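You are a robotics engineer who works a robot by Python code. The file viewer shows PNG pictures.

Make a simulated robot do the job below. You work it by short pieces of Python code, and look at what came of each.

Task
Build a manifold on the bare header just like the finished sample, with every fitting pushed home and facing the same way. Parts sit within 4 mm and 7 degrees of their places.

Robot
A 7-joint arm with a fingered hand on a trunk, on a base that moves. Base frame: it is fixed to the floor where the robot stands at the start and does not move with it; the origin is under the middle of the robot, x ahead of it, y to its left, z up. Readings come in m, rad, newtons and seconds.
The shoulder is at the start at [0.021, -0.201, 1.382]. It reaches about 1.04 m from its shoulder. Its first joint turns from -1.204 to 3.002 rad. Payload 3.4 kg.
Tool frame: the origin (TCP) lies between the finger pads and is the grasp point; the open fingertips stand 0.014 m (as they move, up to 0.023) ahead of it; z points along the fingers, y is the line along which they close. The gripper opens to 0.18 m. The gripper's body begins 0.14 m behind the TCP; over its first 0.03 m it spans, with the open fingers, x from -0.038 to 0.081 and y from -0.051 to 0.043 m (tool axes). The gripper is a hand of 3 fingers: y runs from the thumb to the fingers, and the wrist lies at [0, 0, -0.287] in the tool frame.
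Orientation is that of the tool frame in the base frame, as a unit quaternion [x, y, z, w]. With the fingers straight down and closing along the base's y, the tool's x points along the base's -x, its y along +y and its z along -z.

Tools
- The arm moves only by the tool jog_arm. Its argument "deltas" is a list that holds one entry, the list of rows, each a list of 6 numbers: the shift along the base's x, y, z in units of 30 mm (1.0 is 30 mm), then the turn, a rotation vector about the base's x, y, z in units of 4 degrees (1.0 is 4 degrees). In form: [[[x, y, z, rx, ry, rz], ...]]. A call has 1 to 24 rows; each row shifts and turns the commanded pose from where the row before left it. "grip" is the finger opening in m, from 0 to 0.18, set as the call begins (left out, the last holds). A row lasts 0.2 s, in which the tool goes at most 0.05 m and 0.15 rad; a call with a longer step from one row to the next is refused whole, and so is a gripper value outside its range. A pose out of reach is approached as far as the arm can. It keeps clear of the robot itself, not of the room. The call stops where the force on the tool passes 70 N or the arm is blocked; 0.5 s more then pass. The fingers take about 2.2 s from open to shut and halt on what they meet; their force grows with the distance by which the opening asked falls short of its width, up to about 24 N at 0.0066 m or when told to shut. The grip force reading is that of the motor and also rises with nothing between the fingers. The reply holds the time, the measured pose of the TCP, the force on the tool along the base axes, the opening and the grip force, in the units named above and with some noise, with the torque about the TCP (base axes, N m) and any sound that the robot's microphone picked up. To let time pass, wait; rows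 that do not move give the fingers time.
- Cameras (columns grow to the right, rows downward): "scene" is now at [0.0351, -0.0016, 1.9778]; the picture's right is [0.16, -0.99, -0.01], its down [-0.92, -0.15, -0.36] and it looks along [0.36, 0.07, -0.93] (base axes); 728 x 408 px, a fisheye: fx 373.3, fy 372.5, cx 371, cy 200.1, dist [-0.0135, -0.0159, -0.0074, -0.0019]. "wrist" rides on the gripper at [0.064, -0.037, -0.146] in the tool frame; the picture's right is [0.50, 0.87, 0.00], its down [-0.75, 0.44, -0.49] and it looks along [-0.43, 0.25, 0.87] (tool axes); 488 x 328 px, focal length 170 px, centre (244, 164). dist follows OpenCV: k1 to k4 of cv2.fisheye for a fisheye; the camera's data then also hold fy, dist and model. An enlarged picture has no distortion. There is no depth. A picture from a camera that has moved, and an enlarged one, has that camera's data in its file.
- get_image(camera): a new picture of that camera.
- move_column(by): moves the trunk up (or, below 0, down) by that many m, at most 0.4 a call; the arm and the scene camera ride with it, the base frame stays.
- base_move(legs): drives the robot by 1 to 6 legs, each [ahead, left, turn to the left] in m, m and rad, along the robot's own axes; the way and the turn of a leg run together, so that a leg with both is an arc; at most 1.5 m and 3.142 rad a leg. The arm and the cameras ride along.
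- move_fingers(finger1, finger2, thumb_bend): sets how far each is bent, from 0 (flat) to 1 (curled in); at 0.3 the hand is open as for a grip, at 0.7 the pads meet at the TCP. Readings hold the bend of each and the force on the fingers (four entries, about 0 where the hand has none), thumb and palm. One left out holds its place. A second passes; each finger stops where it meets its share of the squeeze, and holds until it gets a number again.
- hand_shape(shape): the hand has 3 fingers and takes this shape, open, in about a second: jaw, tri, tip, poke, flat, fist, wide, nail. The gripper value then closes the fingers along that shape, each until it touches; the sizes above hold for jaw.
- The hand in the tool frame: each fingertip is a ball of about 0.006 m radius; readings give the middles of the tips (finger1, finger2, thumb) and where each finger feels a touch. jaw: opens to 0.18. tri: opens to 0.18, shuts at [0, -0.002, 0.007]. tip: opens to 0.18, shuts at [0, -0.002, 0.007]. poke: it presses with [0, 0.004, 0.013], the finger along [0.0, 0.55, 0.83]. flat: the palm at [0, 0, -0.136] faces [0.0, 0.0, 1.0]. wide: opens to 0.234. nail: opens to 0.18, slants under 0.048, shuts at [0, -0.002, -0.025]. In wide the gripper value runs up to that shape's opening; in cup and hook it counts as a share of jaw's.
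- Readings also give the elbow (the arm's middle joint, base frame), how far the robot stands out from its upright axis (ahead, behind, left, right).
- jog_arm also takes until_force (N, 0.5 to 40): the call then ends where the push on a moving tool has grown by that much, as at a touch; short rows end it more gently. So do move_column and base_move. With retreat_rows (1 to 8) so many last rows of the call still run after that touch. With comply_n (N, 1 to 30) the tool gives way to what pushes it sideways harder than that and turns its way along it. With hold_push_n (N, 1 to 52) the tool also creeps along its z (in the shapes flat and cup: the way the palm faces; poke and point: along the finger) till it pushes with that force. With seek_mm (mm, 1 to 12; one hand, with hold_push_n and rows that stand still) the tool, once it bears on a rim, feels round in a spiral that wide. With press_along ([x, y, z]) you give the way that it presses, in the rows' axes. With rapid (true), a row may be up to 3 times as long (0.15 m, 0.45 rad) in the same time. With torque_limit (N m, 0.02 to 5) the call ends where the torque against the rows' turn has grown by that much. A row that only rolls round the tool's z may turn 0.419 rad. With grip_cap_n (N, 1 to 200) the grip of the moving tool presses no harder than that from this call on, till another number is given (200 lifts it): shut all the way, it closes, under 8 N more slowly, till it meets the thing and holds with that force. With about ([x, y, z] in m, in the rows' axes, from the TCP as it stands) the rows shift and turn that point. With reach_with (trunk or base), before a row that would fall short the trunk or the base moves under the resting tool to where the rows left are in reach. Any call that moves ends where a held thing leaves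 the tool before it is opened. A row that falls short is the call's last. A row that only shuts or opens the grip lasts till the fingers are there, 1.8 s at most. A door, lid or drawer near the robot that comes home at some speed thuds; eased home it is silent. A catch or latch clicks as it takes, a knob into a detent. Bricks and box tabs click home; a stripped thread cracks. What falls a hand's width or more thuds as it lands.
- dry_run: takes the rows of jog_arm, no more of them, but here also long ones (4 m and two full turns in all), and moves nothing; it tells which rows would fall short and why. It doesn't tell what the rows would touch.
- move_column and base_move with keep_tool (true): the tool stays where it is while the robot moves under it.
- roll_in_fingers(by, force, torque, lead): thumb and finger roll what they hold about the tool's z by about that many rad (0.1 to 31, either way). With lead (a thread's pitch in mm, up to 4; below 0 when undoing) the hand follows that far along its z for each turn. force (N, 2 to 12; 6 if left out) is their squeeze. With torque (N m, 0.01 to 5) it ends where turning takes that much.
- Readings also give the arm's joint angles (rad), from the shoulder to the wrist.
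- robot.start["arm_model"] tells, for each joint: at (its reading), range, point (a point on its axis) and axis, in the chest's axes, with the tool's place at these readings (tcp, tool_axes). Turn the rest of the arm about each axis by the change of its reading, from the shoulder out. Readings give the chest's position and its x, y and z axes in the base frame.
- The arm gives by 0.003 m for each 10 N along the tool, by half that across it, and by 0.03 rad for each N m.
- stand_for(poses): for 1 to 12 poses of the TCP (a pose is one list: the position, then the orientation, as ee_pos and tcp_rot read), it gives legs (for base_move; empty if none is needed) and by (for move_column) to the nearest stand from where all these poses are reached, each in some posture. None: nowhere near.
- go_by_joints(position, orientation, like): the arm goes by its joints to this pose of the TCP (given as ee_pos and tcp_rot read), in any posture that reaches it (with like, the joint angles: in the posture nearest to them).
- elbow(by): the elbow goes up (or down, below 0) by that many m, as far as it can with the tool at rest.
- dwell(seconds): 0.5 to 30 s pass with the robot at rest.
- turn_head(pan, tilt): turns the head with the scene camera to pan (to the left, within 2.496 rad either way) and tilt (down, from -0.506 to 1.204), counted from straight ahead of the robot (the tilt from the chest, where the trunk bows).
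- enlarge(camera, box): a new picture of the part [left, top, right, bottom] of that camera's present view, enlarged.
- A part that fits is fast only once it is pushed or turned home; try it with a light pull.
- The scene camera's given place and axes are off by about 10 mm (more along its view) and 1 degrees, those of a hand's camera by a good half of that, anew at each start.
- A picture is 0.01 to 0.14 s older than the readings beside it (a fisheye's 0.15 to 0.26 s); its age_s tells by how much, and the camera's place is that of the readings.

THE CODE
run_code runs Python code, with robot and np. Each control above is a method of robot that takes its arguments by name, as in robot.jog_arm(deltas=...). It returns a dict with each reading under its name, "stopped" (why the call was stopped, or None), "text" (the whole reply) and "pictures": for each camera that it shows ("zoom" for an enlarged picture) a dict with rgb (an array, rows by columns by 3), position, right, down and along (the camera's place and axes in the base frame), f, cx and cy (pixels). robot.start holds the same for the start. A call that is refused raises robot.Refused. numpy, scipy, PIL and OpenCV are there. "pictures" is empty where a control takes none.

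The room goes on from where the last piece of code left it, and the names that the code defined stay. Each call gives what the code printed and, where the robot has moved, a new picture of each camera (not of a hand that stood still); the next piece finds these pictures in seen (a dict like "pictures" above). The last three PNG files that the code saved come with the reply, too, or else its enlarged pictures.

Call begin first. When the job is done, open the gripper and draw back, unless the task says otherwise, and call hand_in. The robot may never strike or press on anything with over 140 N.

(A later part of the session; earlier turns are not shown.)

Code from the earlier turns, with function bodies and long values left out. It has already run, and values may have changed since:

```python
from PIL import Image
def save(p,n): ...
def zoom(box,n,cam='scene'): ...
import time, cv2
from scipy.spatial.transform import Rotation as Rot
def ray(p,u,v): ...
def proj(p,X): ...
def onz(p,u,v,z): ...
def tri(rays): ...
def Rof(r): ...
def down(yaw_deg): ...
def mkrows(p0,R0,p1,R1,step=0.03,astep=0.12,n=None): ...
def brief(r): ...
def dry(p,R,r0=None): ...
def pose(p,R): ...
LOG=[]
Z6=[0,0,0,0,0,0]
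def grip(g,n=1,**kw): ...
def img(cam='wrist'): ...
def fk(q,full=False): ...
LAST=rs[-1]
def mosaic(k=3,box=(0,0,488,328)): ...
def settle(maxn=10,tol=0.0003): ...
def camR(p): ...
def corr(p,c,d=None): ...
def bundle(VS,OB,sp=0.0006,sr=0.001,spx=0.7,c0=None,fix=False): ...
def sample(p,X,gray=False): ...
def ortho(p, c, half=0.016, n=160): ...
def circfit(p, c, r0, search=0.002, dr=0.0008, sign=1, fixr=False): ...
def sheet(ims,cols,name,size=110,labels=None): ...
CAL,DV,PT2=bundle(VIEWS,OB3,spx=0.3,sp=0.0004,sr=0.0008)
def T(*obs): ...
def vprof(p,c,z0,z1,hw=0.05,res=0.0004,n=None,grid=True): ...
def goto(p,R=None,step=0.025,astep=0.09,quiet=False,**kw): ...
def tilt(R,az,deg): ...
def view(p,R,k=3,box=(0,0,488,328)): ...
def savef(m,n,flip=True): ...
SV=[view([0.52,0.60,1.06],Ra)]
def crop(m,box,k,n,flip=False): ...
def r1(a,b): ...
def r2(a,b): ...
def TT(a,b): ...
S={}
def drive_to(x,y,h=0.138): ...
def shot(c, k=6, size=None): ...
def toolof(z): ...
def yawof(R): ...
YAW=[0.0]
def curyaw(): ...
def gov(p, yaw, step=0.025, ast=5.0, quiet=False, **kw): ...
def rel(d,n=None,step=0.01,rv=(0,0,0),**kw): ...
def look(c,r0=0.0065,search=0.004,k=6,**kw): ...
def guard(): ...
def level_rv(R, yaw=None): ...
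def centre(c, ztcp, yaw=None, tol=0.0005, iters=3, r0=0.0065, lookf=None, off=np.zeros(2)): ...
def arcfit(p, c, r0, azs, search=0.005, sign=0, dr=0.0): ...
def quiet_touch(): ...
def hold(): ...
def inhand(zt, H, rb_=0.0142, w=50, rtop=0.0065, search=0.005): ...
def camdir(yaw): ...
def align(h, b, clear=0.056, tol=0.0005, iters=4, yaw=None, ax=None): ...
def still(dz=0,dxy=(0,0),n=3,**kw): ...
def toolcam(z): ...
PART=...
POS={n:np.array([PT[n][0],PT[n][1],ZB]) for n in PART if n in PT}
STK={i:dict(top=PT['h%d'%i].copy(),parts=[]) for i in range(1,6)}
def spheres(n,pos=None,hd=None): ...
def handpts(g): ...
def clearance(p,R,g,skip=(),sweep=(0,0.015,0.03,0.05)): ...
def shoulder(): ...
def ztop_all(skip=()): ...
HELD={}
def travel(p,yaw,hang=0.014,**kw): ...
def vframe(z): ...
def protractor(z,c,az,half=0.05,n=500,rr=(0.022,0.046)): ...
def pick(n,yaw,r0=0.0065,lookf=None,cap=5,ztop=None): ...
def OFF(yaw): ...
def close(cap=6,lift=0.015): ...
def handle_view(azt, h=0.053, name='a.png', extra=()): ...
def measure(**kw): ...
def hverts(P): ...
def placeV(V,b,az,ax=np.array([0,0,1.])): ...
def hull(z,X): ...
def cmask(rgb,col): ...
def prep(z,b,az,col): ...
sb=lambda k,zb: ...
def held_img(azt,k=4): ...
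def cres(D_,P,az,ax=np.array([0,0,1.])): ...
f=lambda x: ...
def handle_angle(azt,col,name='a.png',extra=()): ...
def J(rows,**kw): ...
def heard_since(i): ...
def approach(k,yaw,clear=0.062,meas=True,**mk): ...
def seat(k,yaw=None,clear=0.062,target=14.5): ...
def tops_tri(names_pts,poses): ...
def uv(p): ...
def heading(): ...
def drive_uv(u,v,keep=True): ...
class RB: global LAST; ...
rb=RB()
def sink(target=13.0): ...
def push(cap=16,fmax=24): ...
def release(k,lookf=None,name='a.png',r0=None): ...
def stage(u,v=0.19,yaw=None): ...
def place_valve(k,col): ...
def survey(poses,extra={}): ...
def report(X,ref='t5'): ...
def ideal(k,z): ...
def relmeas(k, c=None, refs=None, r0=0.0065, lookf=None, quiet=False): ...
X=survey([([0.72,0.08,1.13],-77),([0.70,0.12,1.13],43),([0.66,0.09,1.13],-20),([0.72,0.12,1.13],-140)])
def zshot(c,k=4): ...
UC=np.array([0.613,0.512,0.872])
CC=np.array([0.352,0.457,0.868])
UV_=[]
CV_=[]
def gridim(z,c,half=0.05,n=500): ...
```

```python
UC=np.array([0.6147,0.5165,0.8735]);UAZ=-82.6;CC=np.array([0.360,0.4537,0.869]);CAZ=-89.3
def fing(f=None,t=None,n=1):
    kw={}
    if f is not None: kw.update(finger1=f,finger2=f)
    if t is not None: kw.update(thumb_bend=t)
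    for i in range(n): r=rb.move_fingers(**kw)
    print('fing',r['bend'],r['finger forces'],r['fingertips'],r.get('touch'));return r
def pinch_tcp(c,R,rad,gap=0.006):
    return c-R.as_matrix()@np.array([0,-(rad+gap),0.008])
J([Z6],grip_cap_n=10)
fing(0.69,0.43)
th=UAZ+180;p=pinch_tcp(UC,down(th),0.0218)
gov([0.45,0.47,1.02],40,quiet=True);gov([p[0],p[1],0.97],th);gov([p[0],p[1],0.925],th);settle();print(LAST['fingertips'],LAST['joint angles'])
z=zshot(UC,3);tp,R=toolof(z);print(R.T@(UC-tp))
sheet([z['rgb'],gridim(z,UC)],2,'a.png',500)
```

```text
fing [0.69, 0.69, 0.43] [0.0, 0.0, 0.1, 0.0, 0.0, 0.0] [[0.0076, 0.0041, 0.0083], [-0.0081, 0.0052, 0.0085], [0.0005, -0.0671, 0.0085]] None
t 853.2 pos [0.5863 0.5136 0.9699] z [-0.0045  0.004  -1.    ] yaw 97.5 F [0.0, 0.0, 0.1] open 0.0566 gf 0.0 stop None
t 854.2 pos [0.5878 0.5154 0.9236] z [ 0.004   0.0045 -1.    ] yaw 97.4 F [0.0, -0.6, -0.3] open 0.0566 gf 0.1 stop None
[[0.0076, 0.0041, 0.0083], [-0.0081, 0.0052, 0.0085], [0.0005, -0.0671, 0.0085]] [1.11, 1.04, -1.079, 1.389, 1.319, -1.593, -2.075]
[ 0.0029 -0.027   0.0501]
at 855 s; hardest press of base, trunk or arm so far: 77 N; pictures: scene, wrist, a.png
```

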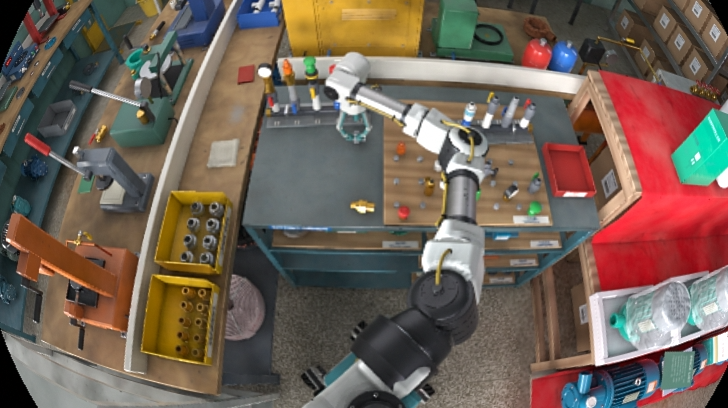

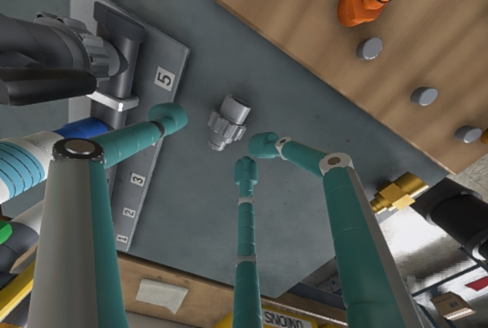

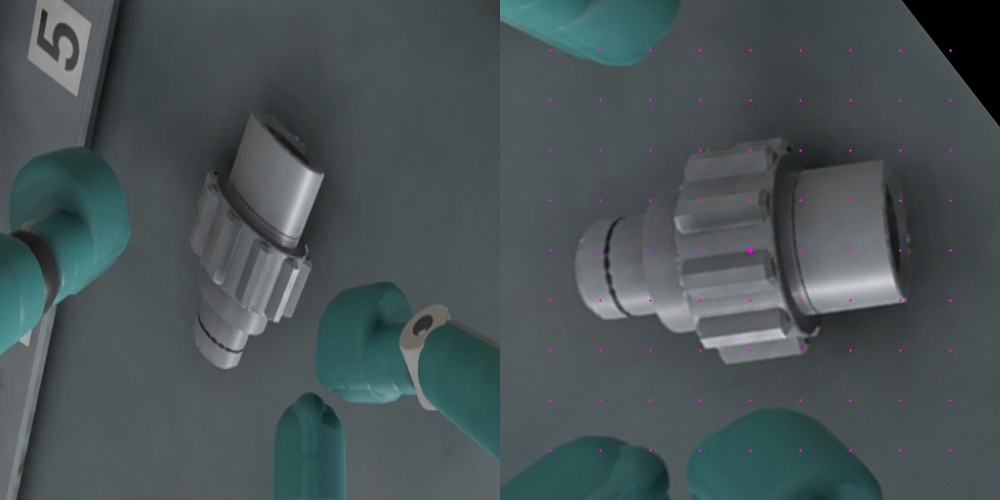

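```python
d=R@(R.T@(UC-tp)-np.array([0,-0.028,0.0075]))
r=rel([d[0],d[1],0],n=1);r=rel([0,0,d[2]],step=0.004,until_force=3);settle();brief(LAST);hold()
z=zshot(UC,3);tp,R=toolof(z);print(R.T@(UC-tp));save(z,'a.png')
```

```text
t 859.5 pos [0.5875 0.5125 0.8821] z [ 0.004   0.0045 -1.    ] yaw 97.4 F [-0.6, 0.5, -0.2] open 0.0566 gf 0.0 stop None
open 0.0566 ff [0.0, 0.0, 0.0, 0.0, 0.0, 0.1] tips [[0.0076, 0.0041, 0.0083], [-0.0081, 0.0052, 0.0085], [0.0005, -0.0671, 0.0085]] touch None
[ 0.0001 -0.0297  0.0078]
at 860 s; hardest press of base, trunk or arm so far: 77 N; pictures: scene, wrist, a.png
```

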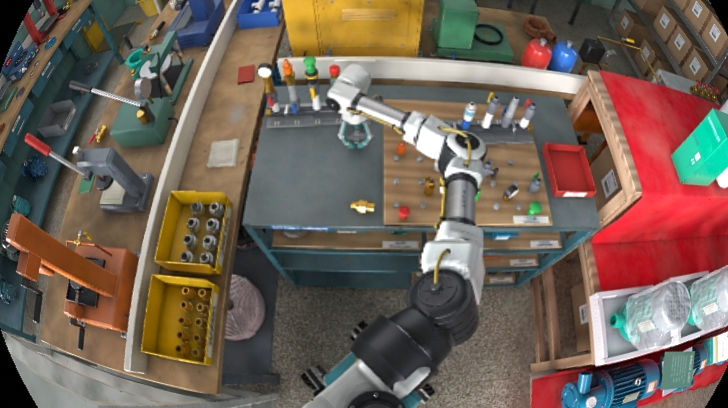

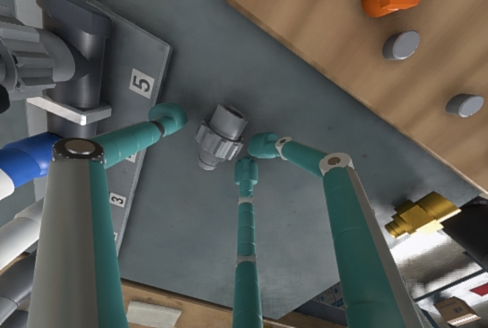

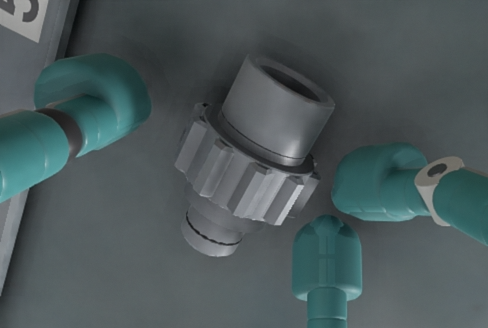

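```python
fing(0.697)
rel(R@np.array([0,-0.005,0]),step=0.002);settle();hold()
for t in (0.47,0.49,0.51,0.53,0.56):
    r=fing(t=t)
    if r['finger forces'][4]>5: break
z=zshot(UC,3);save(z,'a.png')
```

```text
fing [0.69, 0.69, 0.43] [0.0, 0.1, 0.1, 0.0, 0.0, 0.0] [[0.0076, 0.0041, 0.0083], [-0.0081, 0.0052, 0.0085], [0.0005, -0.0671, 0.0085]] None
open 0.0566 ff [0.1, 0.0, 0.1, 0.1, 0.0, 0.0] tips [[0.0076, 0.0041, 0.0083], [-0.0081, 0.0052, 0.0085], [0.0005, -0.0671, 0.0085]] touch None
fing [0.69, 0.69, 0.47] [0.0, 0.1, 0.1, 0.0, 0.1, 0.1] [[0.0076, 0.0041, 0.0083], [-0.0068, 0.0031, 0.0065], [-0.0004, -0.0584, 0.0069]] None
fing [0.69, 0.69, 0.49] [0.1, 0.0, 0.1, 0.0, 0.1, 0.1] [[0.0076, 0.0041, 0.0083], [-0.0068, 0.0031, 0.0065], [0.0007, -0.0542, 0.0072]] None
fing [0.69, 0.69, 0.5] [1.3, 1.1, 0.1, 0.0, 2.3, 0.1] [[0.0065, 0.0034, 0.0084], [-0.008, 0.003, 0.0071], [0.0003, -0.0499, 0.0074]] [[0.0071, -0.0019, 0.0075], [-0.0075, -0.0021, 0.007], [0.0005, -0.0463, 0.0067]]
fing [0.7, 0.68, 0.52] [3.4, 1.7, 0.0, 0.0, 5.0, 0.0] [[0.0057, 0.0032, 0.0059], [-0.0104, 0.003, 0.0068], [0.0001, -0.0493, 0.0077]] [[0.0058, -0.0011, 0.0057], [-0.0099, -0.0019, 0.0071], [-0.0004, -0.0451, 0.0085]]
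fing [0.68, 0.69, 0.53] [4.4, 3.3, 0.0, 0.0, 7.8, 0.1] [[0.0093, 0.0074, 0.0076], [-0.0058, 0.0078, 0.0078], [-0.0007, -0.0436, 0.0067]] [[0.0089, 0.003, 0.0077], [-0.006, 0.0036, 0.0078], [-0.0005, -0.0407, 0.007]]
at 868 s; hardest press of base, trunk or arm so far: 77 N; pictures: scene, wrist, a.png
```

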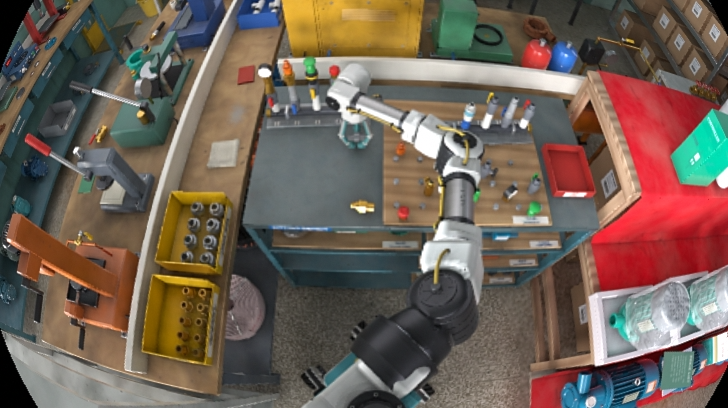

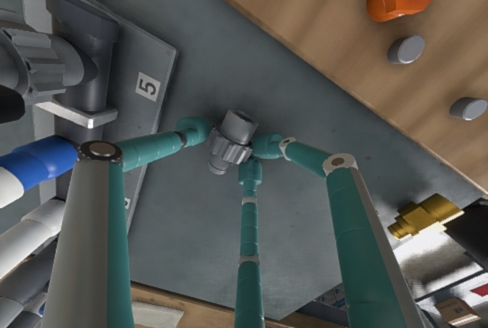

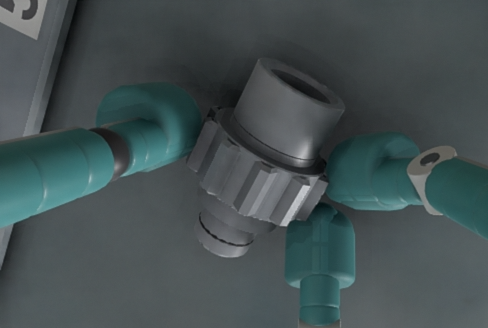

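```python
r=rel([0,0,0.02],step=0.004);settle();hold();print(LAST['mean force'])
z=zshot(UC+[0,0,0.02],3);save(z,'a.png')
def lean(az,alpha,xup):
    # tool z leans toward azimuth az by alpha; tool x lies in that vertical plane
    a=np.radians(az);s=np.array([np.cos(a),np.sin(a),0]);al=np.radians(alpha)
    zt=s*np.sin(al)-np.array([0,0,np.cos(al)]);xt=(s*np.cos(al)+np.array([0,0,np.sin(al)]))*(1 if xup else -1)
    return Rot.from_matrix(np.stack([xt,np.cross(zt,xt),zt],1))
for az in (97,60,30):
    for xup in (0,1):
        R_=lean(az,45,xup);print(az,xup,'yaw equiv',(az+180*xup+180)%360-180,dry([0.48,0.56,0.885],R_)[:200].split('\n')[0])
```

```text
open 0.0369 ff [4.4, 3.4, 0.0, 0.1, 7.7, 0.0] tips [[0.0093, 0.0074, 0.0076], [-0.0058, 0.0078, 0.0078], [-0.0007, -0.0436, 0.0067]] touch [[0.009, 0.0029, 0.0085], [-0.006, 0.0043, 0.0081], [-0.0005, -0.0397, 0.0077]]
[0.33, -0.07, -0.26]
97 0 yaw equiv 97 every row is in reach
97 1 yaw equiv -83 would fall short: row 4, 5, 6 (row 4: joint 3, 7 at its end (1 is at the shoulder); short by 0.007 m and 0.192 rad; another posture of the arm reaches the last pose; with reach_with the robot looks fo
60 0 yaw equiv 60 every row is in reach
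60 1 yaw equiv -120 every row is in reach
30 0 yaw equiv 30 every row is in reach
30 1 yaw equiv -150 every row is in reach
at 871 s; hardest press of base, trunk or arm so far: 77 N; pictures: scene, wrist, a.png
```

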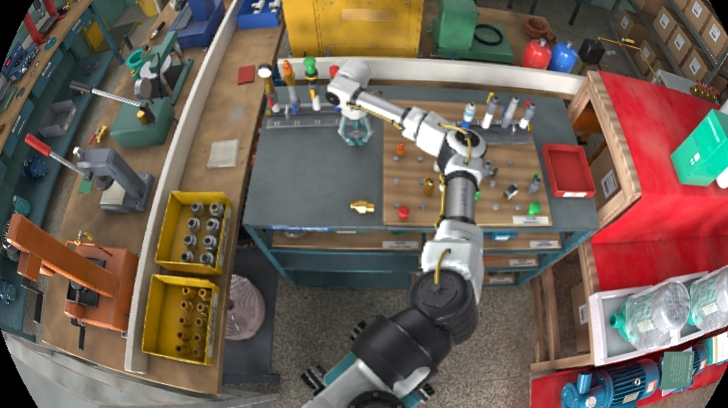

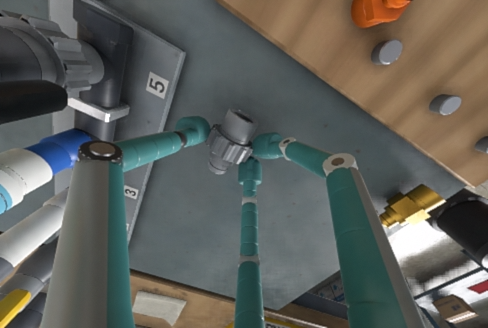

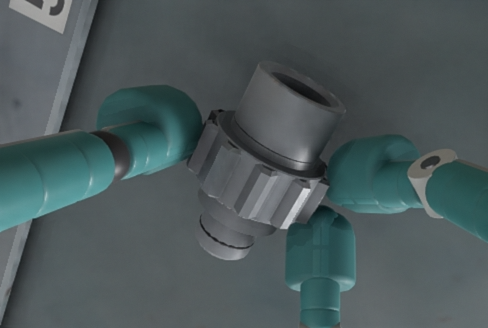

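```python
zl=LAST['ee_pos'][2]
gov([0.55,0.52,0.93],97.4,step=0.012)
ST=np.array([0.50,0.58,0.8735]);SAZ=75
p=pinch_tcp(ST,down(SAZ-180),0.0218,gap=-0.0035)
gov([p[0],p[1],0.93],SAZ-180,step=0.012,ast=4);hold()
gov([p[0],p[1],0.892],SAZ-180,step=0.008);settle()
r=rel([0,0,-0.014],step=0.001,until_force=2.5);r=still();print(r['ee_pos'],r['mean force']);hold()
z=zshot(ST,3);save(z,'a.png')
```

```text
t 872.0 pos [0.5498 0.5203 0.9298] z [-0.0025 -0.0058 -1.    ] yaw 97.4 F [-0.5, 0.7, -0.7] open 0.0369 gf 7.9 stop None
t 883.8 pos [0.5195 0.5757 0.9301] z [-0.01   -0.0001 -0.9999] yaw -105.0 F [0.0, -0.5, -0.8] open 0.0369 gf 7.5 stop None
open 0.0369 ff [4.4, 3.3, 0.1, 0.0, 7.5, 0.0] tips [[0.0093, 0.0074, 0.0076], [-0.0058, 0.0078, 0.0078], [-0.0007, -0.0436, 0.0067]] touch [[0.0089, 0.0024, 0.0083], [-0.0057, 0.0035, 0.0075], [0.0, -0.0396, 0.0068]]
t 885.2 pos [0.5178 0.5753 0.8918] z [ 0.0032  0.0024 -1.    ] yaw -105.0 F [0.0, 1.3, 0.1] open 0.0369 gf 7.5 stop None
!! jog_arm stopped in row 14: the force on the tool changed by as much as was ask
[0.5182, 0.575, 0.8819] [-0.1, 0.28, 0.16]
open 0.0369 ff [4.4, 3.4, 0.0, 0.0, 7.9, 0.0] tips [[0.0093, 0.0074, 0.0076], [-0.0058, 0.0078, 0.0078], [-0.0007, -0.0436, 0.0067]] touch [[0.0086, 0.0025, 0.0089], [-0.0058, 0.0036, 0.0084], [0.0003, -0.0403, 0.0068]]
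at 890 s; hardest press of base, trunk or arm so far: 77 N; pictures: scene, wrist, a.png
```

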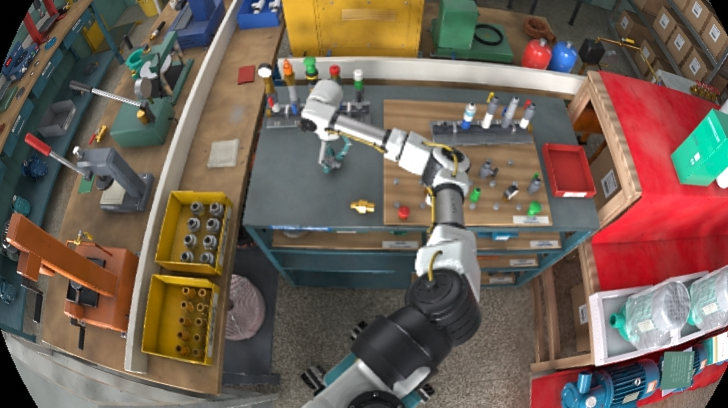

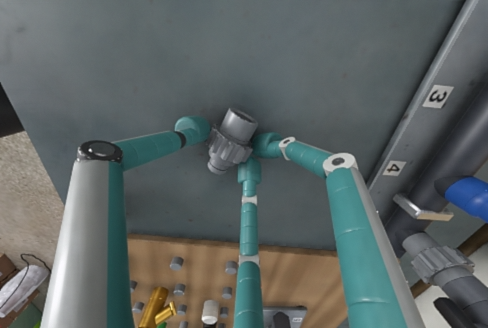

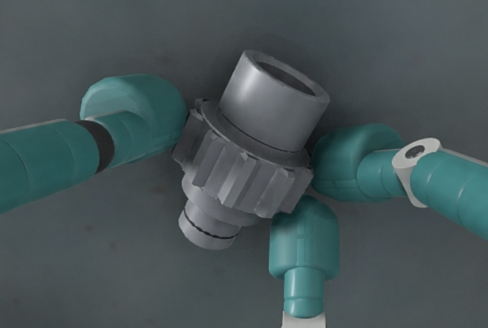

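```python
def unpinch(t0,t1=0.43,side=0.005):
    for t in np.arange(t0,t0-0.041,-0.012): r=rb.move_fingers(thumb_bend=float(t))
    fing(t=t1);R=Rof(LAST).as_matrix();rel(R@np.array([0,side,0]),step=0.002);settle();hold()
unpinch(0.525)
rel([0,0,0.09],step=0.008);settle()
za=zshot(ST,4)
gov(np.array(LAST['ee_pos'])+[0.03,0.06,0.0],-105,quiet=True);settle();zb=zshot(ST,4)
sheet([gridim(za,ST),gridim(zb,ST)],2,'a.png',500)
```

```text
fing [0.69, 0.69, 0.43] [0.0, 0.0, 0.1, 0.1, 0.1, 0.0] [[0.0084, 0.0048, 0.0082], [-0.0069, 0.0042, 0.0072], [-0.0008, -0.0678, 0.0068]] None
open 0.0568 ff [0.0, 0.1, 0.1, 0.1, 0.0, 0.0] tips [[0.0084, 0.0048, 0.0082], [-0.0069, 0.0042, 0.0072], [-0.0008, -0.0678, 0.0068]] touch None
at 904 s; hardest press of base, trunk or arm so far: 77 N; pictures: scene, wrist, a.png
```

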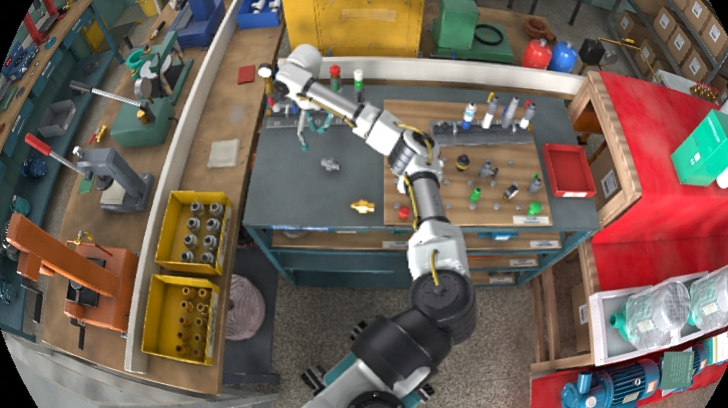

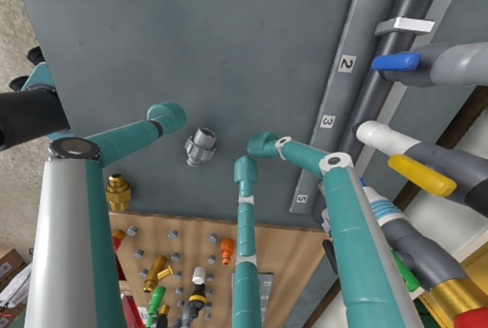

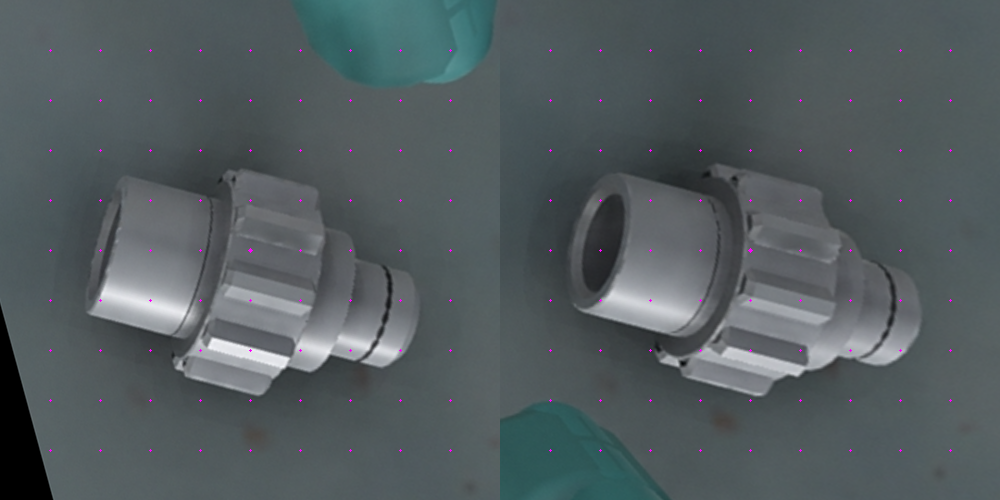

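```python
UC2=np.array([0.494,0.5808,0.8738]);R1=lean(76.4,45,1)
p=pinch_tcp(UC2,R1,0.0218);zt=R1.as_matrix()[:,2]
gov([0.5,0.55,1.0],-104,quiet=True)
print(dry(p-zt*0.05+[0,0,0.04],R1))
goto(p-zt*0.05+[0,0,0.04],R1,astep=0.07);goto(p-zt*0.045,R1,step=0.01);settle();print(LAST['joint angles'],LAST['elbow'])
z=zshot(UC2,3);tp,R=toolof(z);print(R.T@(UC2-tp))
sheet([z['rgb'],gridim(z,UC2)],2,'a.png',500)
```

```text
every row is in reach
fingertips at the last pose, as now bent (base frame): [[0.517, 0.546, 0.956], [0.514, 0.535, 0.946], [0.445, 0.556, 0.951]]
t 908.4 pos [0.5112 0.5345 0.9561] z [ 0.1611  0.6888 -0.7068] yaw -103.2 F [-0.7, 0.2, 0.2] open 0.0568 gf 0.0 stop None
t 910.7 pos [0.5107 0.539  0.9111] z [ 0.168   0.6863 -0.7077] yaw -103.7 F [0.1, -0.1, 0.8] open 0.0568 gf 0.0 stop None
[0.377, 1.539, -0.88, 1.981, 1.164, -0.335, 1.759] [0.3083, 0.0446, 1.2706]
[ 0.0003 -0.0261  0.0515]
at 912 s; hardest press of base, trunk or arm so far: 77 N; pictures: scene, wrist, a.png
```

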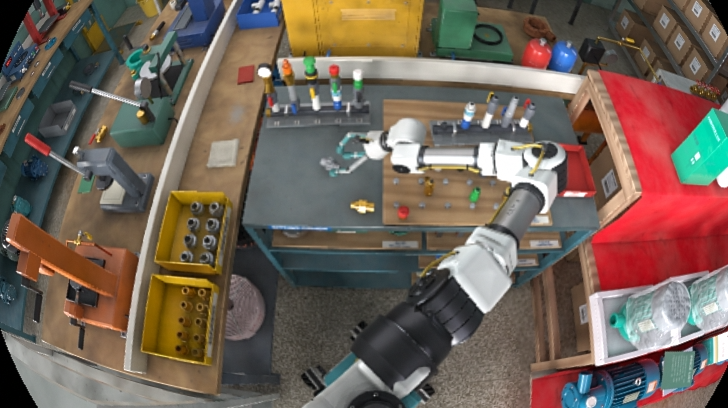

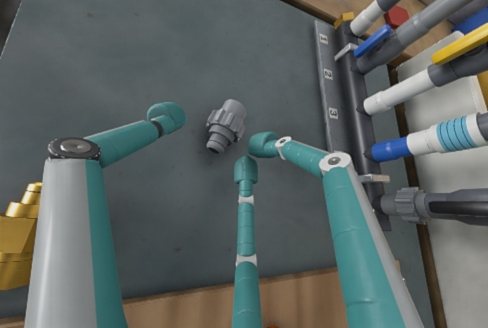

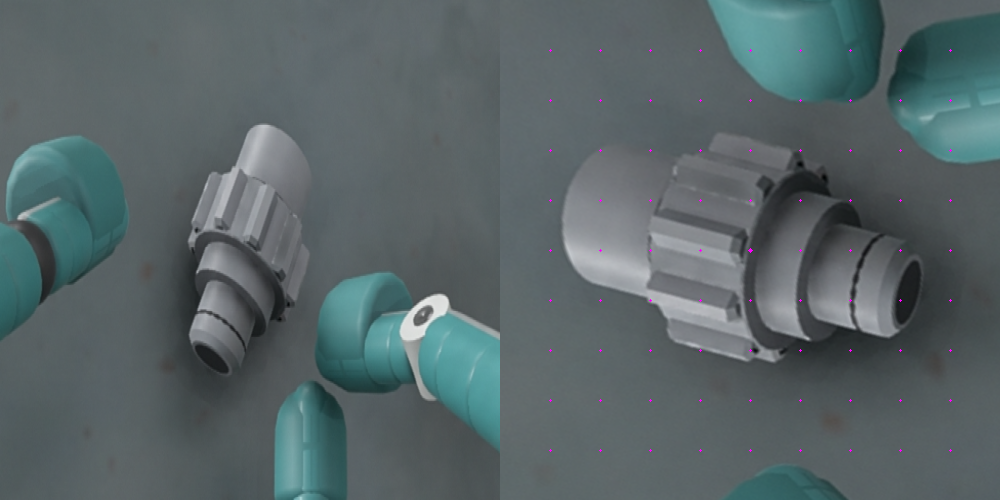

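```python
def pinch(c,rad,tlist,fmin=7,gap=0.005):
    z=zshot(c,3);tp,R=toolof(z)
    d=R@(R.T@(c-tp)-np.array([0,-(rad+0.006),0.0075]))
    r=rel(d,step=0.004,until_force=3);settle();brief(LAST);hold()
    assert not r['stopped']
    z=zshot(c,3);tp,R=toolof(z);e=R.T@(c-tp);print('in tool',e)
    rel(R@np.array([e[0],e[1]+rad+0.006-gap,0]),step=0.002);settle()
    for t in tlist:
        r=fing(t=t)
        if r['finger forces'][4]>fmin: break
    return z
z0=pinch(UC2,0.0218,(0.47,0.49,0.51,0.53,0.56,0.58))
z1=zshot(UC2,3)
r=rel([0,0,0.03],step=0.004);settle();hold()
z2=zshot(UC2+[0,0,0.03],3);Image.fromarray(np.hstack([z0['rgb'],z1['rgb'],z2['rgb']])).save('a.png')
```

```text
t 915.6 pos [0.5215 0.5693 0.8786] z [ 0.168   0.6863 -0.7077] yaw -103.7 F [0.1, 0.0, -0.2] open 0.0568 gf 0.0 stop None
open 0.0568 ff [0.1, 0.0, 0.0, 0.0, 0.0, 0.0] tips [[0.0084, 0.0048, 0.0082], [-0.0069, 0.0042, 0.0072], [-0.0008, -0.0678, 0.0068]] touch None
in tool [ 0.0014 -0.0276  0.0072]
fing [0.69, 0.69, 0.47] [0.1, 0.0, 0.0, 0.0, 0.0, 0.1] [[0.0084, 0.0048, 0.0082], [-0.0069, 0.0042, 0.0072], [0.0, -0.0592, 0.0079]] None
fing [0.69, 0.69, 0.49] [0.0, 0.2, 0.0, 0.1, 0.0, 0.0] [[0.0084, 0.0048, 0.0082], [-0.0069, 0.0042, 0.0072], [0.0002, -0.0547, 0.0072]] None
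fing [0.69, 0.69, 0.5] [0.0, 1.1, 0.0, 0.1, 0.9, 0.0] [[0.0072, 0.0032, 0.0076], [-0.0078, 0.0043, 0.0071], [0.0004, -0.0498, 0.0069]] [None, [-0.0084, -0.0007, 0.0071], [0.0, -0.0436, 0.0064]]
fing [0.69, 0.68, 0.52] [1.7, 3.1, 0.1, 0.0, 5.0, 0.0] [[0.0072, 0.0047, 0.0063], [-0.0096, 0.0038, 0.0066], [0.0, -0.0468, 0.0068]] [[0.0058, -0.0011, 0.0079], [-0.0093, 0.0001, 0.007], [-0.0003, -0.0439, 0.0071]]
fing [0.68, 0.68, 0.53] [3.5, 4.3, 0.0, 0.0, 7.4, 0.1] [[0.0075, 0.0061, 0.0091], [-0.0073, 0.0073, 0.0095], [-0.0009, -0.044, 0.0081]] [[0.0071, 0.0026, 0.0101], [-0.0066, 0.003, 0.0091], [-0.0002, -0.0396, 0.0079]]
open 0.0359 ff [3.1, 4.4, 0.1, 0.0, 7.4, 0.0] tips [[0.0077, 0.0049, 0.0083], [-0.0073, 0.0073, 0.0095], [-0.0009, -0.044, 0.0081]] touch [[0.0073, 0.0022, 0.0097], [-0.0075, 0.0027, 0.0079], [-0.0009, -0.0395, 0.008]]
at 926 s; hardest press of base, trunk or arm so far: 77 N; pictures: scene, wrist, a.png
```

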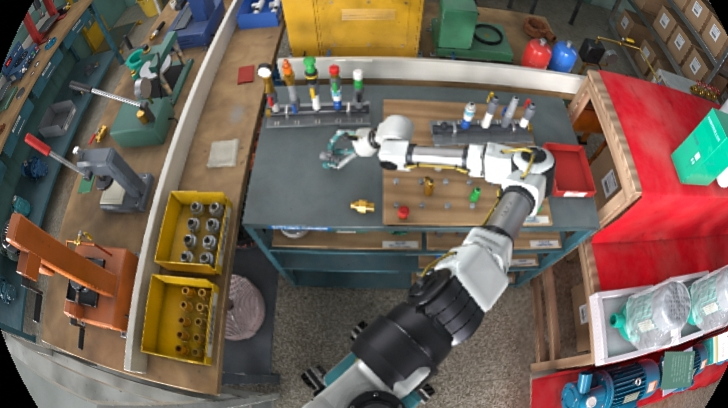

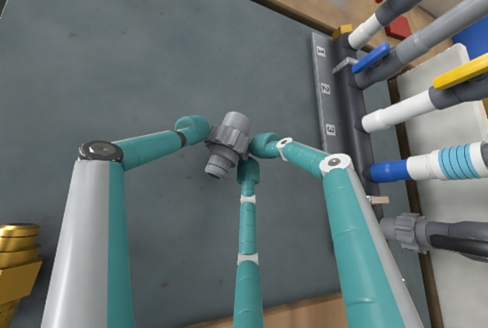

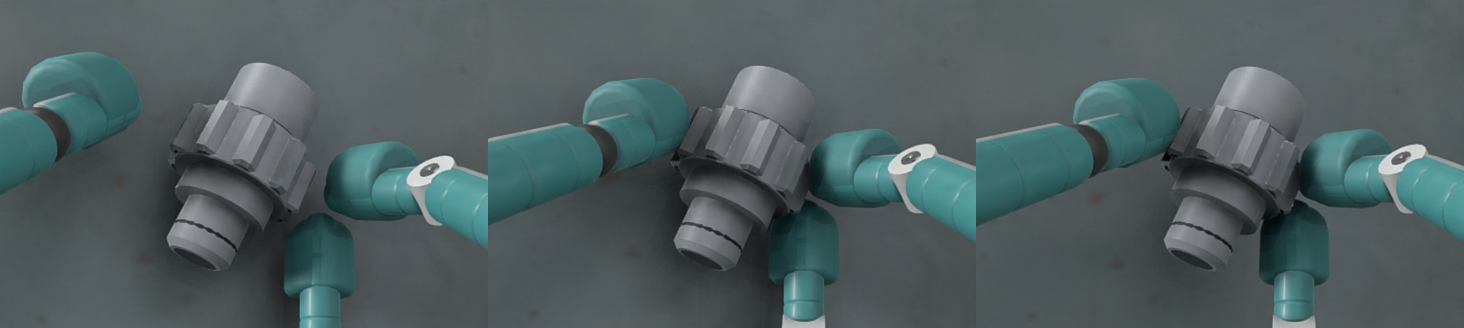

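```python
def roll(deg,n=36):
    zt=Rof(LAST).as_matrix()[:,2];rv=zt*deg/n
    rows=[[0,0,0]+list(rv/4)]*n
    while rows:
        r=J(rows[:18]);rows=rows[18:]
        assert not r['stopped']
    settle();brief(LAST);hold()
rel([0,0,0.045],step=0.006);roll(-180);print(LAST['joint angles'],Rof(LAST).as_matrix())
w=corr(img(),CAL);tp,R=toolof(w);cn=tp+R@np.array([0,-0.0185,0.008]);z=zshot(cn,3)
sc=img('scene');u,v_=proj(sc,cn)[0];zs_=zoom([u-30,v_-30,u+30,v_+30],'b.png')
sheet([vprof(z,cn,cn[2]-0.05,cn[2]+0.05,hw=0.05,res=0.0002),vprof(zs_,cn,cn[2]-0.05,cn[2]+0.05,hw=0.05,res=0.0002)],2,'a.png',500);print(cn)
```

```text
t 938.3 pos [0.5154 0.571  0.9547] z [ 0.1778  0.6817 -0.7097] yaw 75.9 F [0.5, -0.4, -0.1] open 0.0359 gf 8.2 stop None
open 0.0359 ff [3.1, 4.5, 0.0, 0.0, 7.5, 0.1] tips [[0.0077, 0.0049, 0.0083], [-0.0073, 0.0073, 0.0095], [-0.0009, -0.044, 0.0081]] touch [[0.0065, 0.0023, 0.0104], [-0.0069, 0.0027, 0.0084], [0.0001, -0.0406, 0.0079]]
[0.532, 1.499, -0.881, 2.004, 1.197, -0.499, -1.375] [[-0.1666 -0.9699  0.1778]
 [-0.6899  0.2435  0.6817]
 [-0.7045 -0.0091 -0.7097]]
[0.5357 0.5729 0.9486]
at 938 s; hardest press of base, trunk or arm so far: 77 N; pictures: scene, wrist, b.png, a.png
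```

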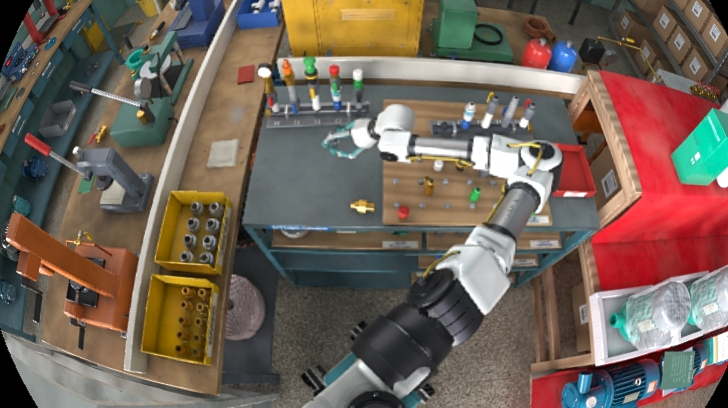

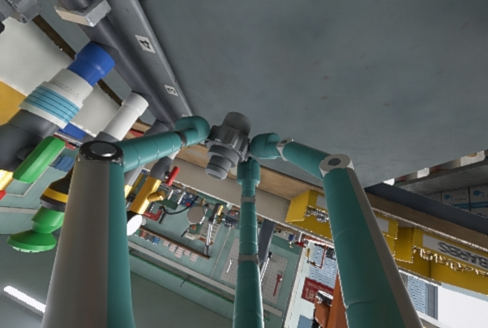

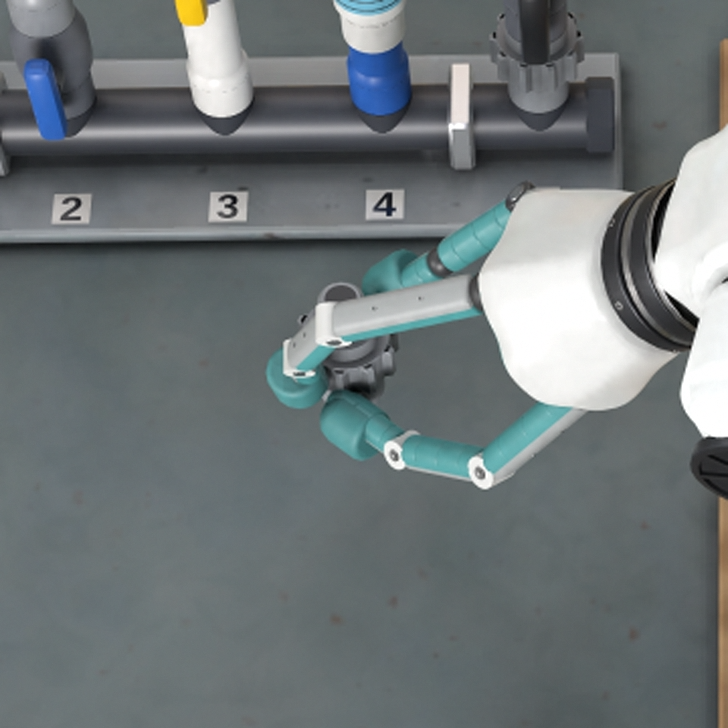

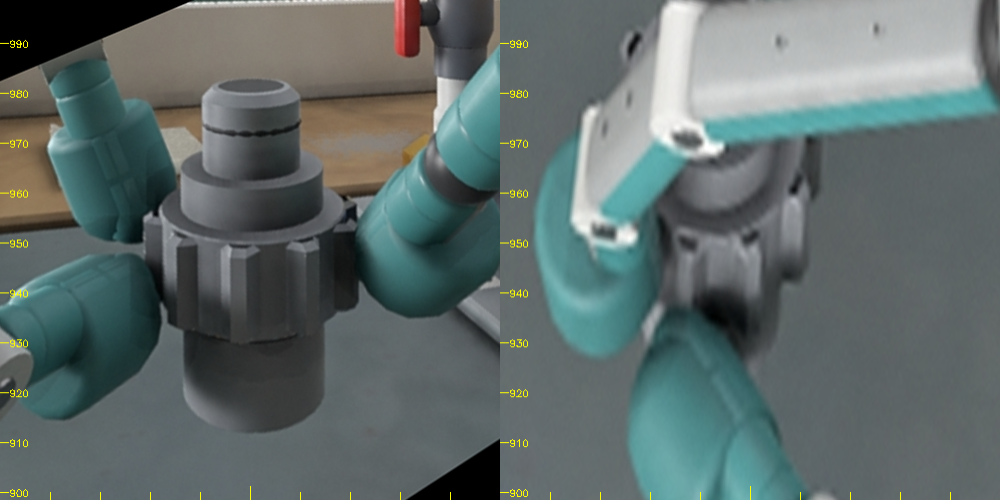

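```python
rel([0,0,-0.055],step=0.005,until_force=3);settle();brief(LAST)
r=rel([0,0,-0.02],step=0.001,until_force=2.5);r=still();print(r['ee_pos'],r['mean force']);hold()
w=corr(img(),CAL);tp,R=toolof(w);cn=tp+R@np.array([0,-0.0185,0.008]);z=zshot(cn,3);print(cn)
sheet([vprof(z,cn,cn[2]-0.05,cn[2]+0.05,hw=0.05,res=0.0002)],1,'a.png',500)
```

```text
t 942.2 pos [0.5154 0.5709 0.9007] z [ 0.1778  0.6817 -0.7097] yaw 75.9 F [-0.7, 0.9, -0.3] open 0.0358 gf 7.4 stop None
!! jog_arm stopped in row 19: the force on the tool changed by as much as was ask
[0.516, 0.5719, 0.8851] [0.07, -0.18, 0.44]
open 0.0354 ff [3.5, 4.4, 0.0, 0.0, 8.0, 0.0] tips [[0.0077, 0.0049, 0.0083], [-0.0086, 0.0072, 0.0095], [-0.0009, -0.044, 0.0081]] touch [[0.0066, 0.0022, 0.009], [-0.0072, 0.0012, 0.0082], [0.0005, -0.04, 0.0083]]
[0.5341 0.574  0.8789]
at 948 s; hardest press of base, trunk or arm so far: 77 N; pictures: scene, wrist, a.png
```

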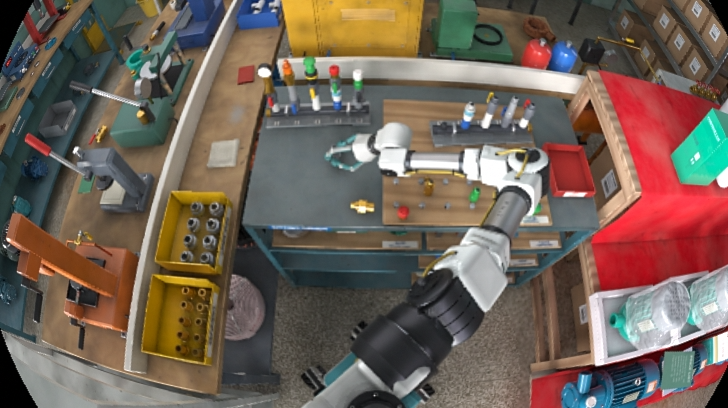

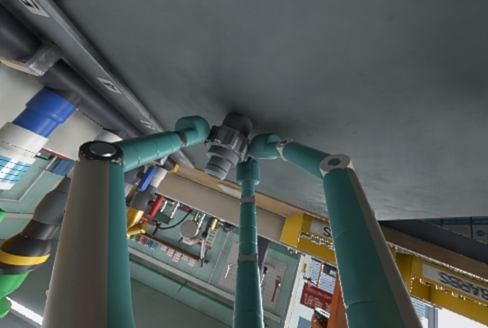

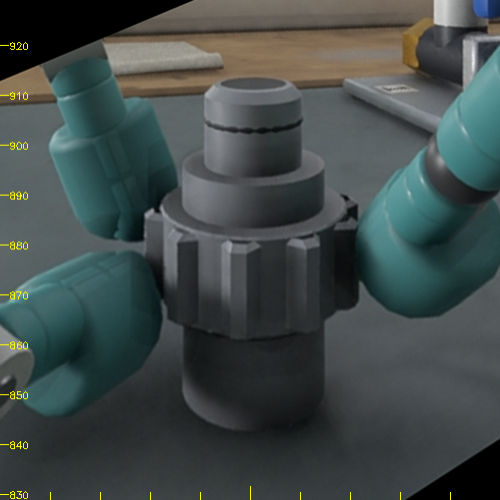

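```python
def unpinch(t0,t1=0.42,side=0.004):
    R=Rof(LAST).as_matrix()
    for t in np.arange(t0,t0-0.037,-0.009):
        r=rb.move_fingers(thumb_bend=float(t))
        if max(r['finger forces'])>0.5 or t>t0-0.02: rel(R@np.array([0,0.001,0]),n=1)
    fing(t=t1);rel(R@np.array([0,side,0]),step=0.002);settle();hold()
unpinch(0.525)
z=zshot(cn,3);save(z,'a.png')
zt=Rof(LAST).as_matrix()[:,2]
r=rel(-zt*0.07,step=0.005,until_force=3);settle();brief(LAST)
```

```text
fing [0.69, 0.69, 0.42] [0.0, 0.0, 0.1, 0.0, 0.1, 0.0] [[0.0066, 0.0053, 0.0079], [-0.0071, 0.0044, 0.007], [-0.0004, -0.0686, 0.0079]] None
open 0.0595 ff [0.0, 0.0, 0.1, 0.0, 0.0, 0.0] tips [[0.0066, 0.0053, 0.0079], [-0.0071, 0.0044, 0.007], [-0.0004, -0.0686, 0.0079]] touch None
t 962.0 pos [0.497  0.525  0.9344] z [ 0.1778  0.6817 -0.7097] yaw 75.9 F [-0.6, 0.0, 1.2] open 0.0595 gf 0.1 stop None
at 962 s; hardest press of base, trunk or arm so far: 77 N; pictures: scene, wrist, a.png
```

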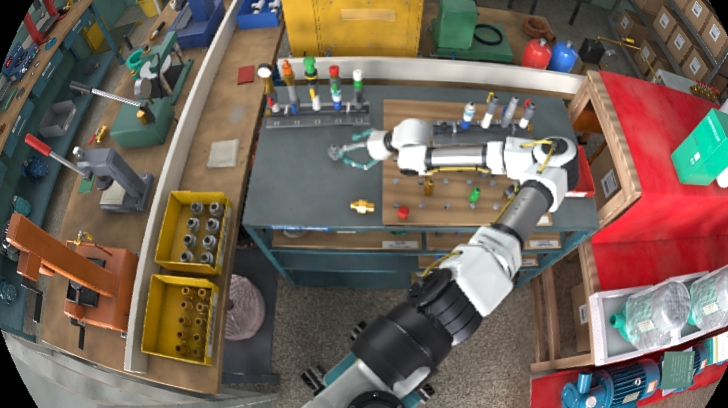

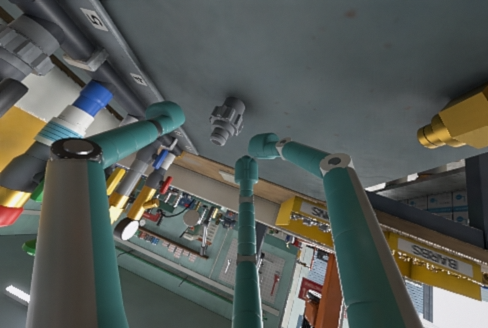

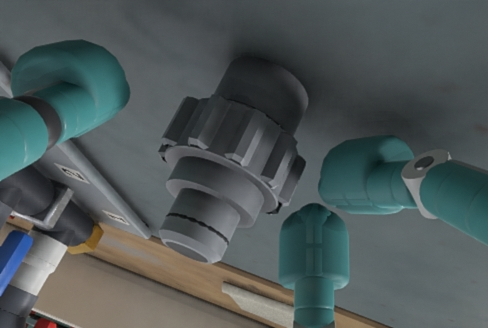

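```python
ZBENCH=0.851
PART['union']=(0.0603,0.035,0.0218,0.058)
POS['union']=np.array([0.534,0.574,ZBENCH])
goto([0.50,0.53,1.02],down(76),astep=0.07);YAW[0]=76
grip(0.066,2,grip_cap_n=6)
_zt=ztop_all
def ztop_all(skip=(),near=None):
    return max(POS[n][2]+PART[n][0] for n in POS if n not in skip)
gov([0.534,0.574,0.97],-77);settle()
c=POS['union']+[0,0,0.0603]
cc,tp,R,z,vis=centre(c,c[2]+0.028,-77,tol=0.0015,iters=2)
z=zshot(cc-[0,0,0.025],4)
def polar(z,c,r0,r1,az0,az1,res=0.0001,da=0.25):
    a=np.radians(np.arange(az0,az1,da));r=np.arange(r1,r0,-res)
    X=np.array(c)+r[:,None,None]*np.stack([np.cos(a),np.sin(a),0*a],1)[None]
    im=np.ascontiguousarray(sample(z,X))
    for t in range(int(np.ceil(az0/10))*10,int(az1),10):
        x=int((t-az0)/da);cv2.line(im,(x,0),(x,6),(255,255,0),1);cv2.putText(im,str(t),(x-10,16),0,0.33,(255,255,0),1)
    return im
def unwrap(z,c,r,z0,z1,az0,az1,res=0.0002,da=0.25):
    a=np.radians(np.arange(az0,az1,da));zz=np.arange(z1,z0,-res)
    X=np.array([c[0],c[1],0])+r*np.stack([np.cos(a),np.sin(a),0*a],1)[None]+zz[:,None,None]*np.array([0,0,1.])
    im=np.ascontiguousarray(sample(z,X))
    for t in range(int(np.ceil(az0/10))*10,int(az1),10):
        x=int((t-az0)/da);cv2.line(im,(x,0),(x,6),(255,255,0),1);cv2.putText(im,str(t),(x-10,16),0,0.33,(255,255,0),1)
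    return im
Image.fromarray(unwrap(SV[1],S['cap'],0.0215,0.91,0.94,130,250)).resize((960,300)).save('b.png')
sheet([protractor(z,cc-[0,0,0.0235],0,half=0.03,rr=(0,0.028)),z['rgb']],2,'a.png',500);ZU=z;CU=cc
Image.fromarray(polar(z,cc-[0,0,0.0235],0.012,0.026,0,360)).save('c.png')
```

```text
t 965.7 pos [0.5011 0.5287 1.0191] z [-0.0049  0.0063 -1.    ] yaw 76.0 F [0.3, 0.2, 0.7] open 0.0595 gf 0.1 stop None
t 973.5 pos [0.5335 0.5754 0.9692] z [-0.0091  0.0047 -0.9999] yaw -77.1 F [0.0, 0.8, -0.4] open 0.0654 gf 0.1 stop None
look [0.5382 0.5744 0.9113] r 6.35 s 0.12 tool [0.5356 0.5758 0.9696] in tool mm [-2.2666  2.5664 58.2781]
look [0.5399 0.5738 0.9113] r 6.70 s 0.43 tool [0.5387 0.5741 0.9392] in tool mm [-0.4635  1.0817 27.8806]
at 977 s; hardest press of base, trunk or arm so far: 77 N; pictures: scene, wrist, b.png, a.png, c.png
```

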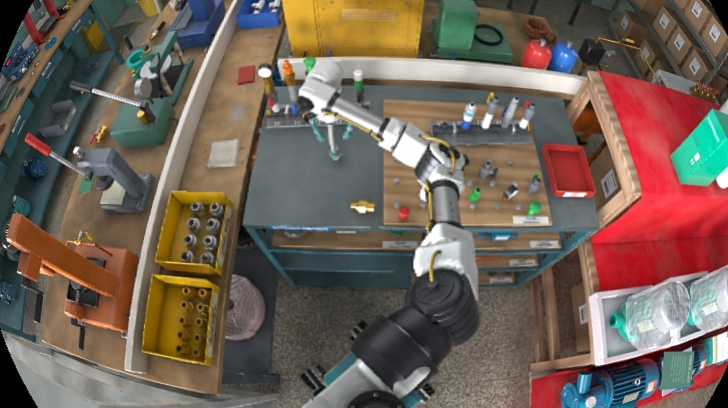

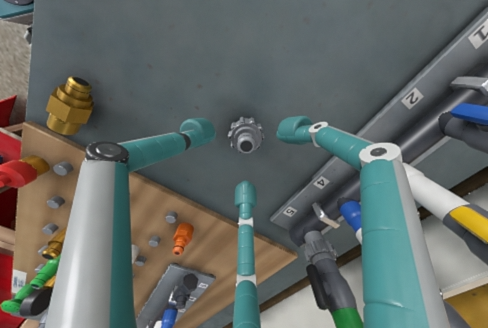

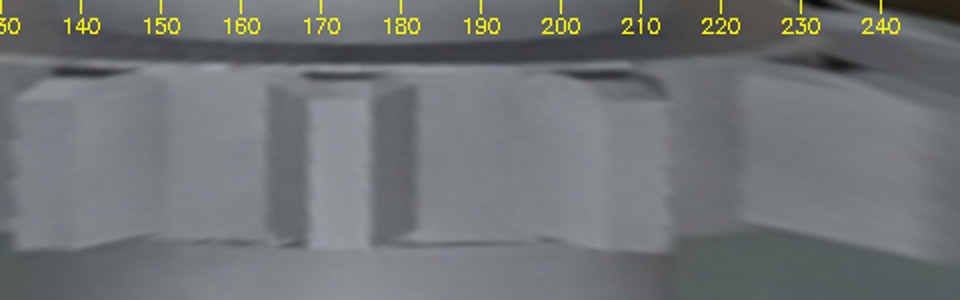

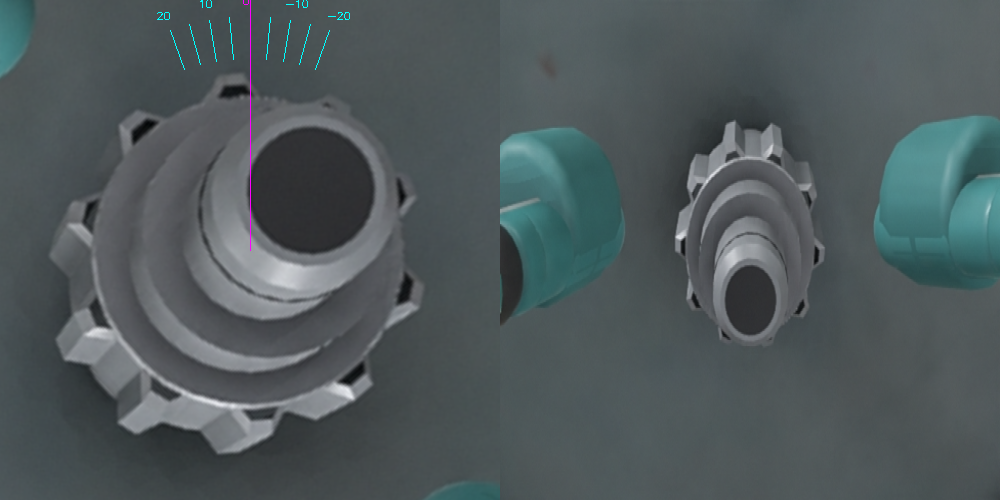

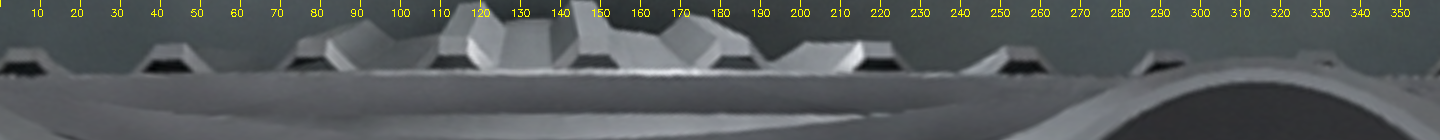

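```python
POS['union']=np.array([*CU[:2],ZBENCH])
def measure2(hh,r2,w=100,search=0.004,az0=210):
    # second circle at height hh above the part's bottom
    zt,H=HELD['zt'],HELD['H']
    top,m,v=inhand(zt,H-hh,rb_=r2,w=w,rtop=HELD['r0'],search=search)
    b=top+(m-top)*H/(H-hh);HELD.update(top=top,b=b);print('  bottom extrapolated',b*1000);return v
def pick_here(n,yaw,r0=0.0065,lookf=None):
    H,gh,_,g=PART[n];c=POS[n]+[0,0,H]
    gov(c+[0,0,0.028],yaw,quiet=True);grip(g,1);settle()
    cc,tp,R,z,vis=centre(c,POS[n][2]+gh,yaw,r0=r0,lookf=lookf,tol=0.0007,off=OFF(yaw))
    HELD.clear();HELD.update(n=n,zt=float((R.T@(cc-tp))[2]),H=cc[2]-POS[n][2],r0=r0,c=cc)
pick_here('union',-49.5)
v0=measure2(0.0368,0.0186)
close();v=measure2(0.0368,0.0186);sheet([v0[2]]+v,4,'a.png',330)
```

```text
look [0.5382 0.5736 0.9113] r 6.70 s 0.41 tool [0.5383 0.5734 0.939 ] in tool mm [ 0.2025  0.1    27.6936]
look [0.5385 0.5752 0.9113] r 6.70 s 0.41 tool [0.5384 0.5738 0.886 ] in tool mm [  0.9687   0.9936 -25.3184]
in hand top [  0.975    0.975  -25.3184] bottom [ 1.5     0.7    -1.8184] tilt deg [ 1.28   -0.6705] r 6.65 s 0.39 0.38
  bottom extrapolated [ 2.3221  0.2694 34.9816]
open 0.0413 ff [5.5, 5.3, 0.1, 0.0, 5.6, 0.0] tips [[0.0225, 0.0129, 0.0069], [-0.0228, 0.0137, 0.0065], [-0.0002, -0.0251, 0.0074]] touch [[0.0193, 0.0113, 0.0072], [-0.0188, 0.011, 0.007], [0.0008, -0.021, 0.0069]]
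open 0.0413 ff [5.5, 5.2, 0.0, 0.0, 5.7, 0.0] tips [[0.0225, 0.0129, 0.0069], [-0.0228, 0.0137, 0.0065], [-0.0002, -0.0251, 0.0074]] touch [[0.0187, 0.0113, 0.0078], [-0.0187, 0.0107, 0.0068], [-0.0001, -0.0206, 0.0062]]
in hand top [  0.05     1.4    -25.3184] bottom [ 0.7     0.8    -1.8184] tilt deg [ 1.5848 -1.4629] r 6.70 s 0.39 0.39
  bottom extrapolated [ 1.7179 -0.1396 34.9816]
at 989 s; hardest press of base, trunk or arm so far: 77 N; pictures: scene, wrist, a.png
```

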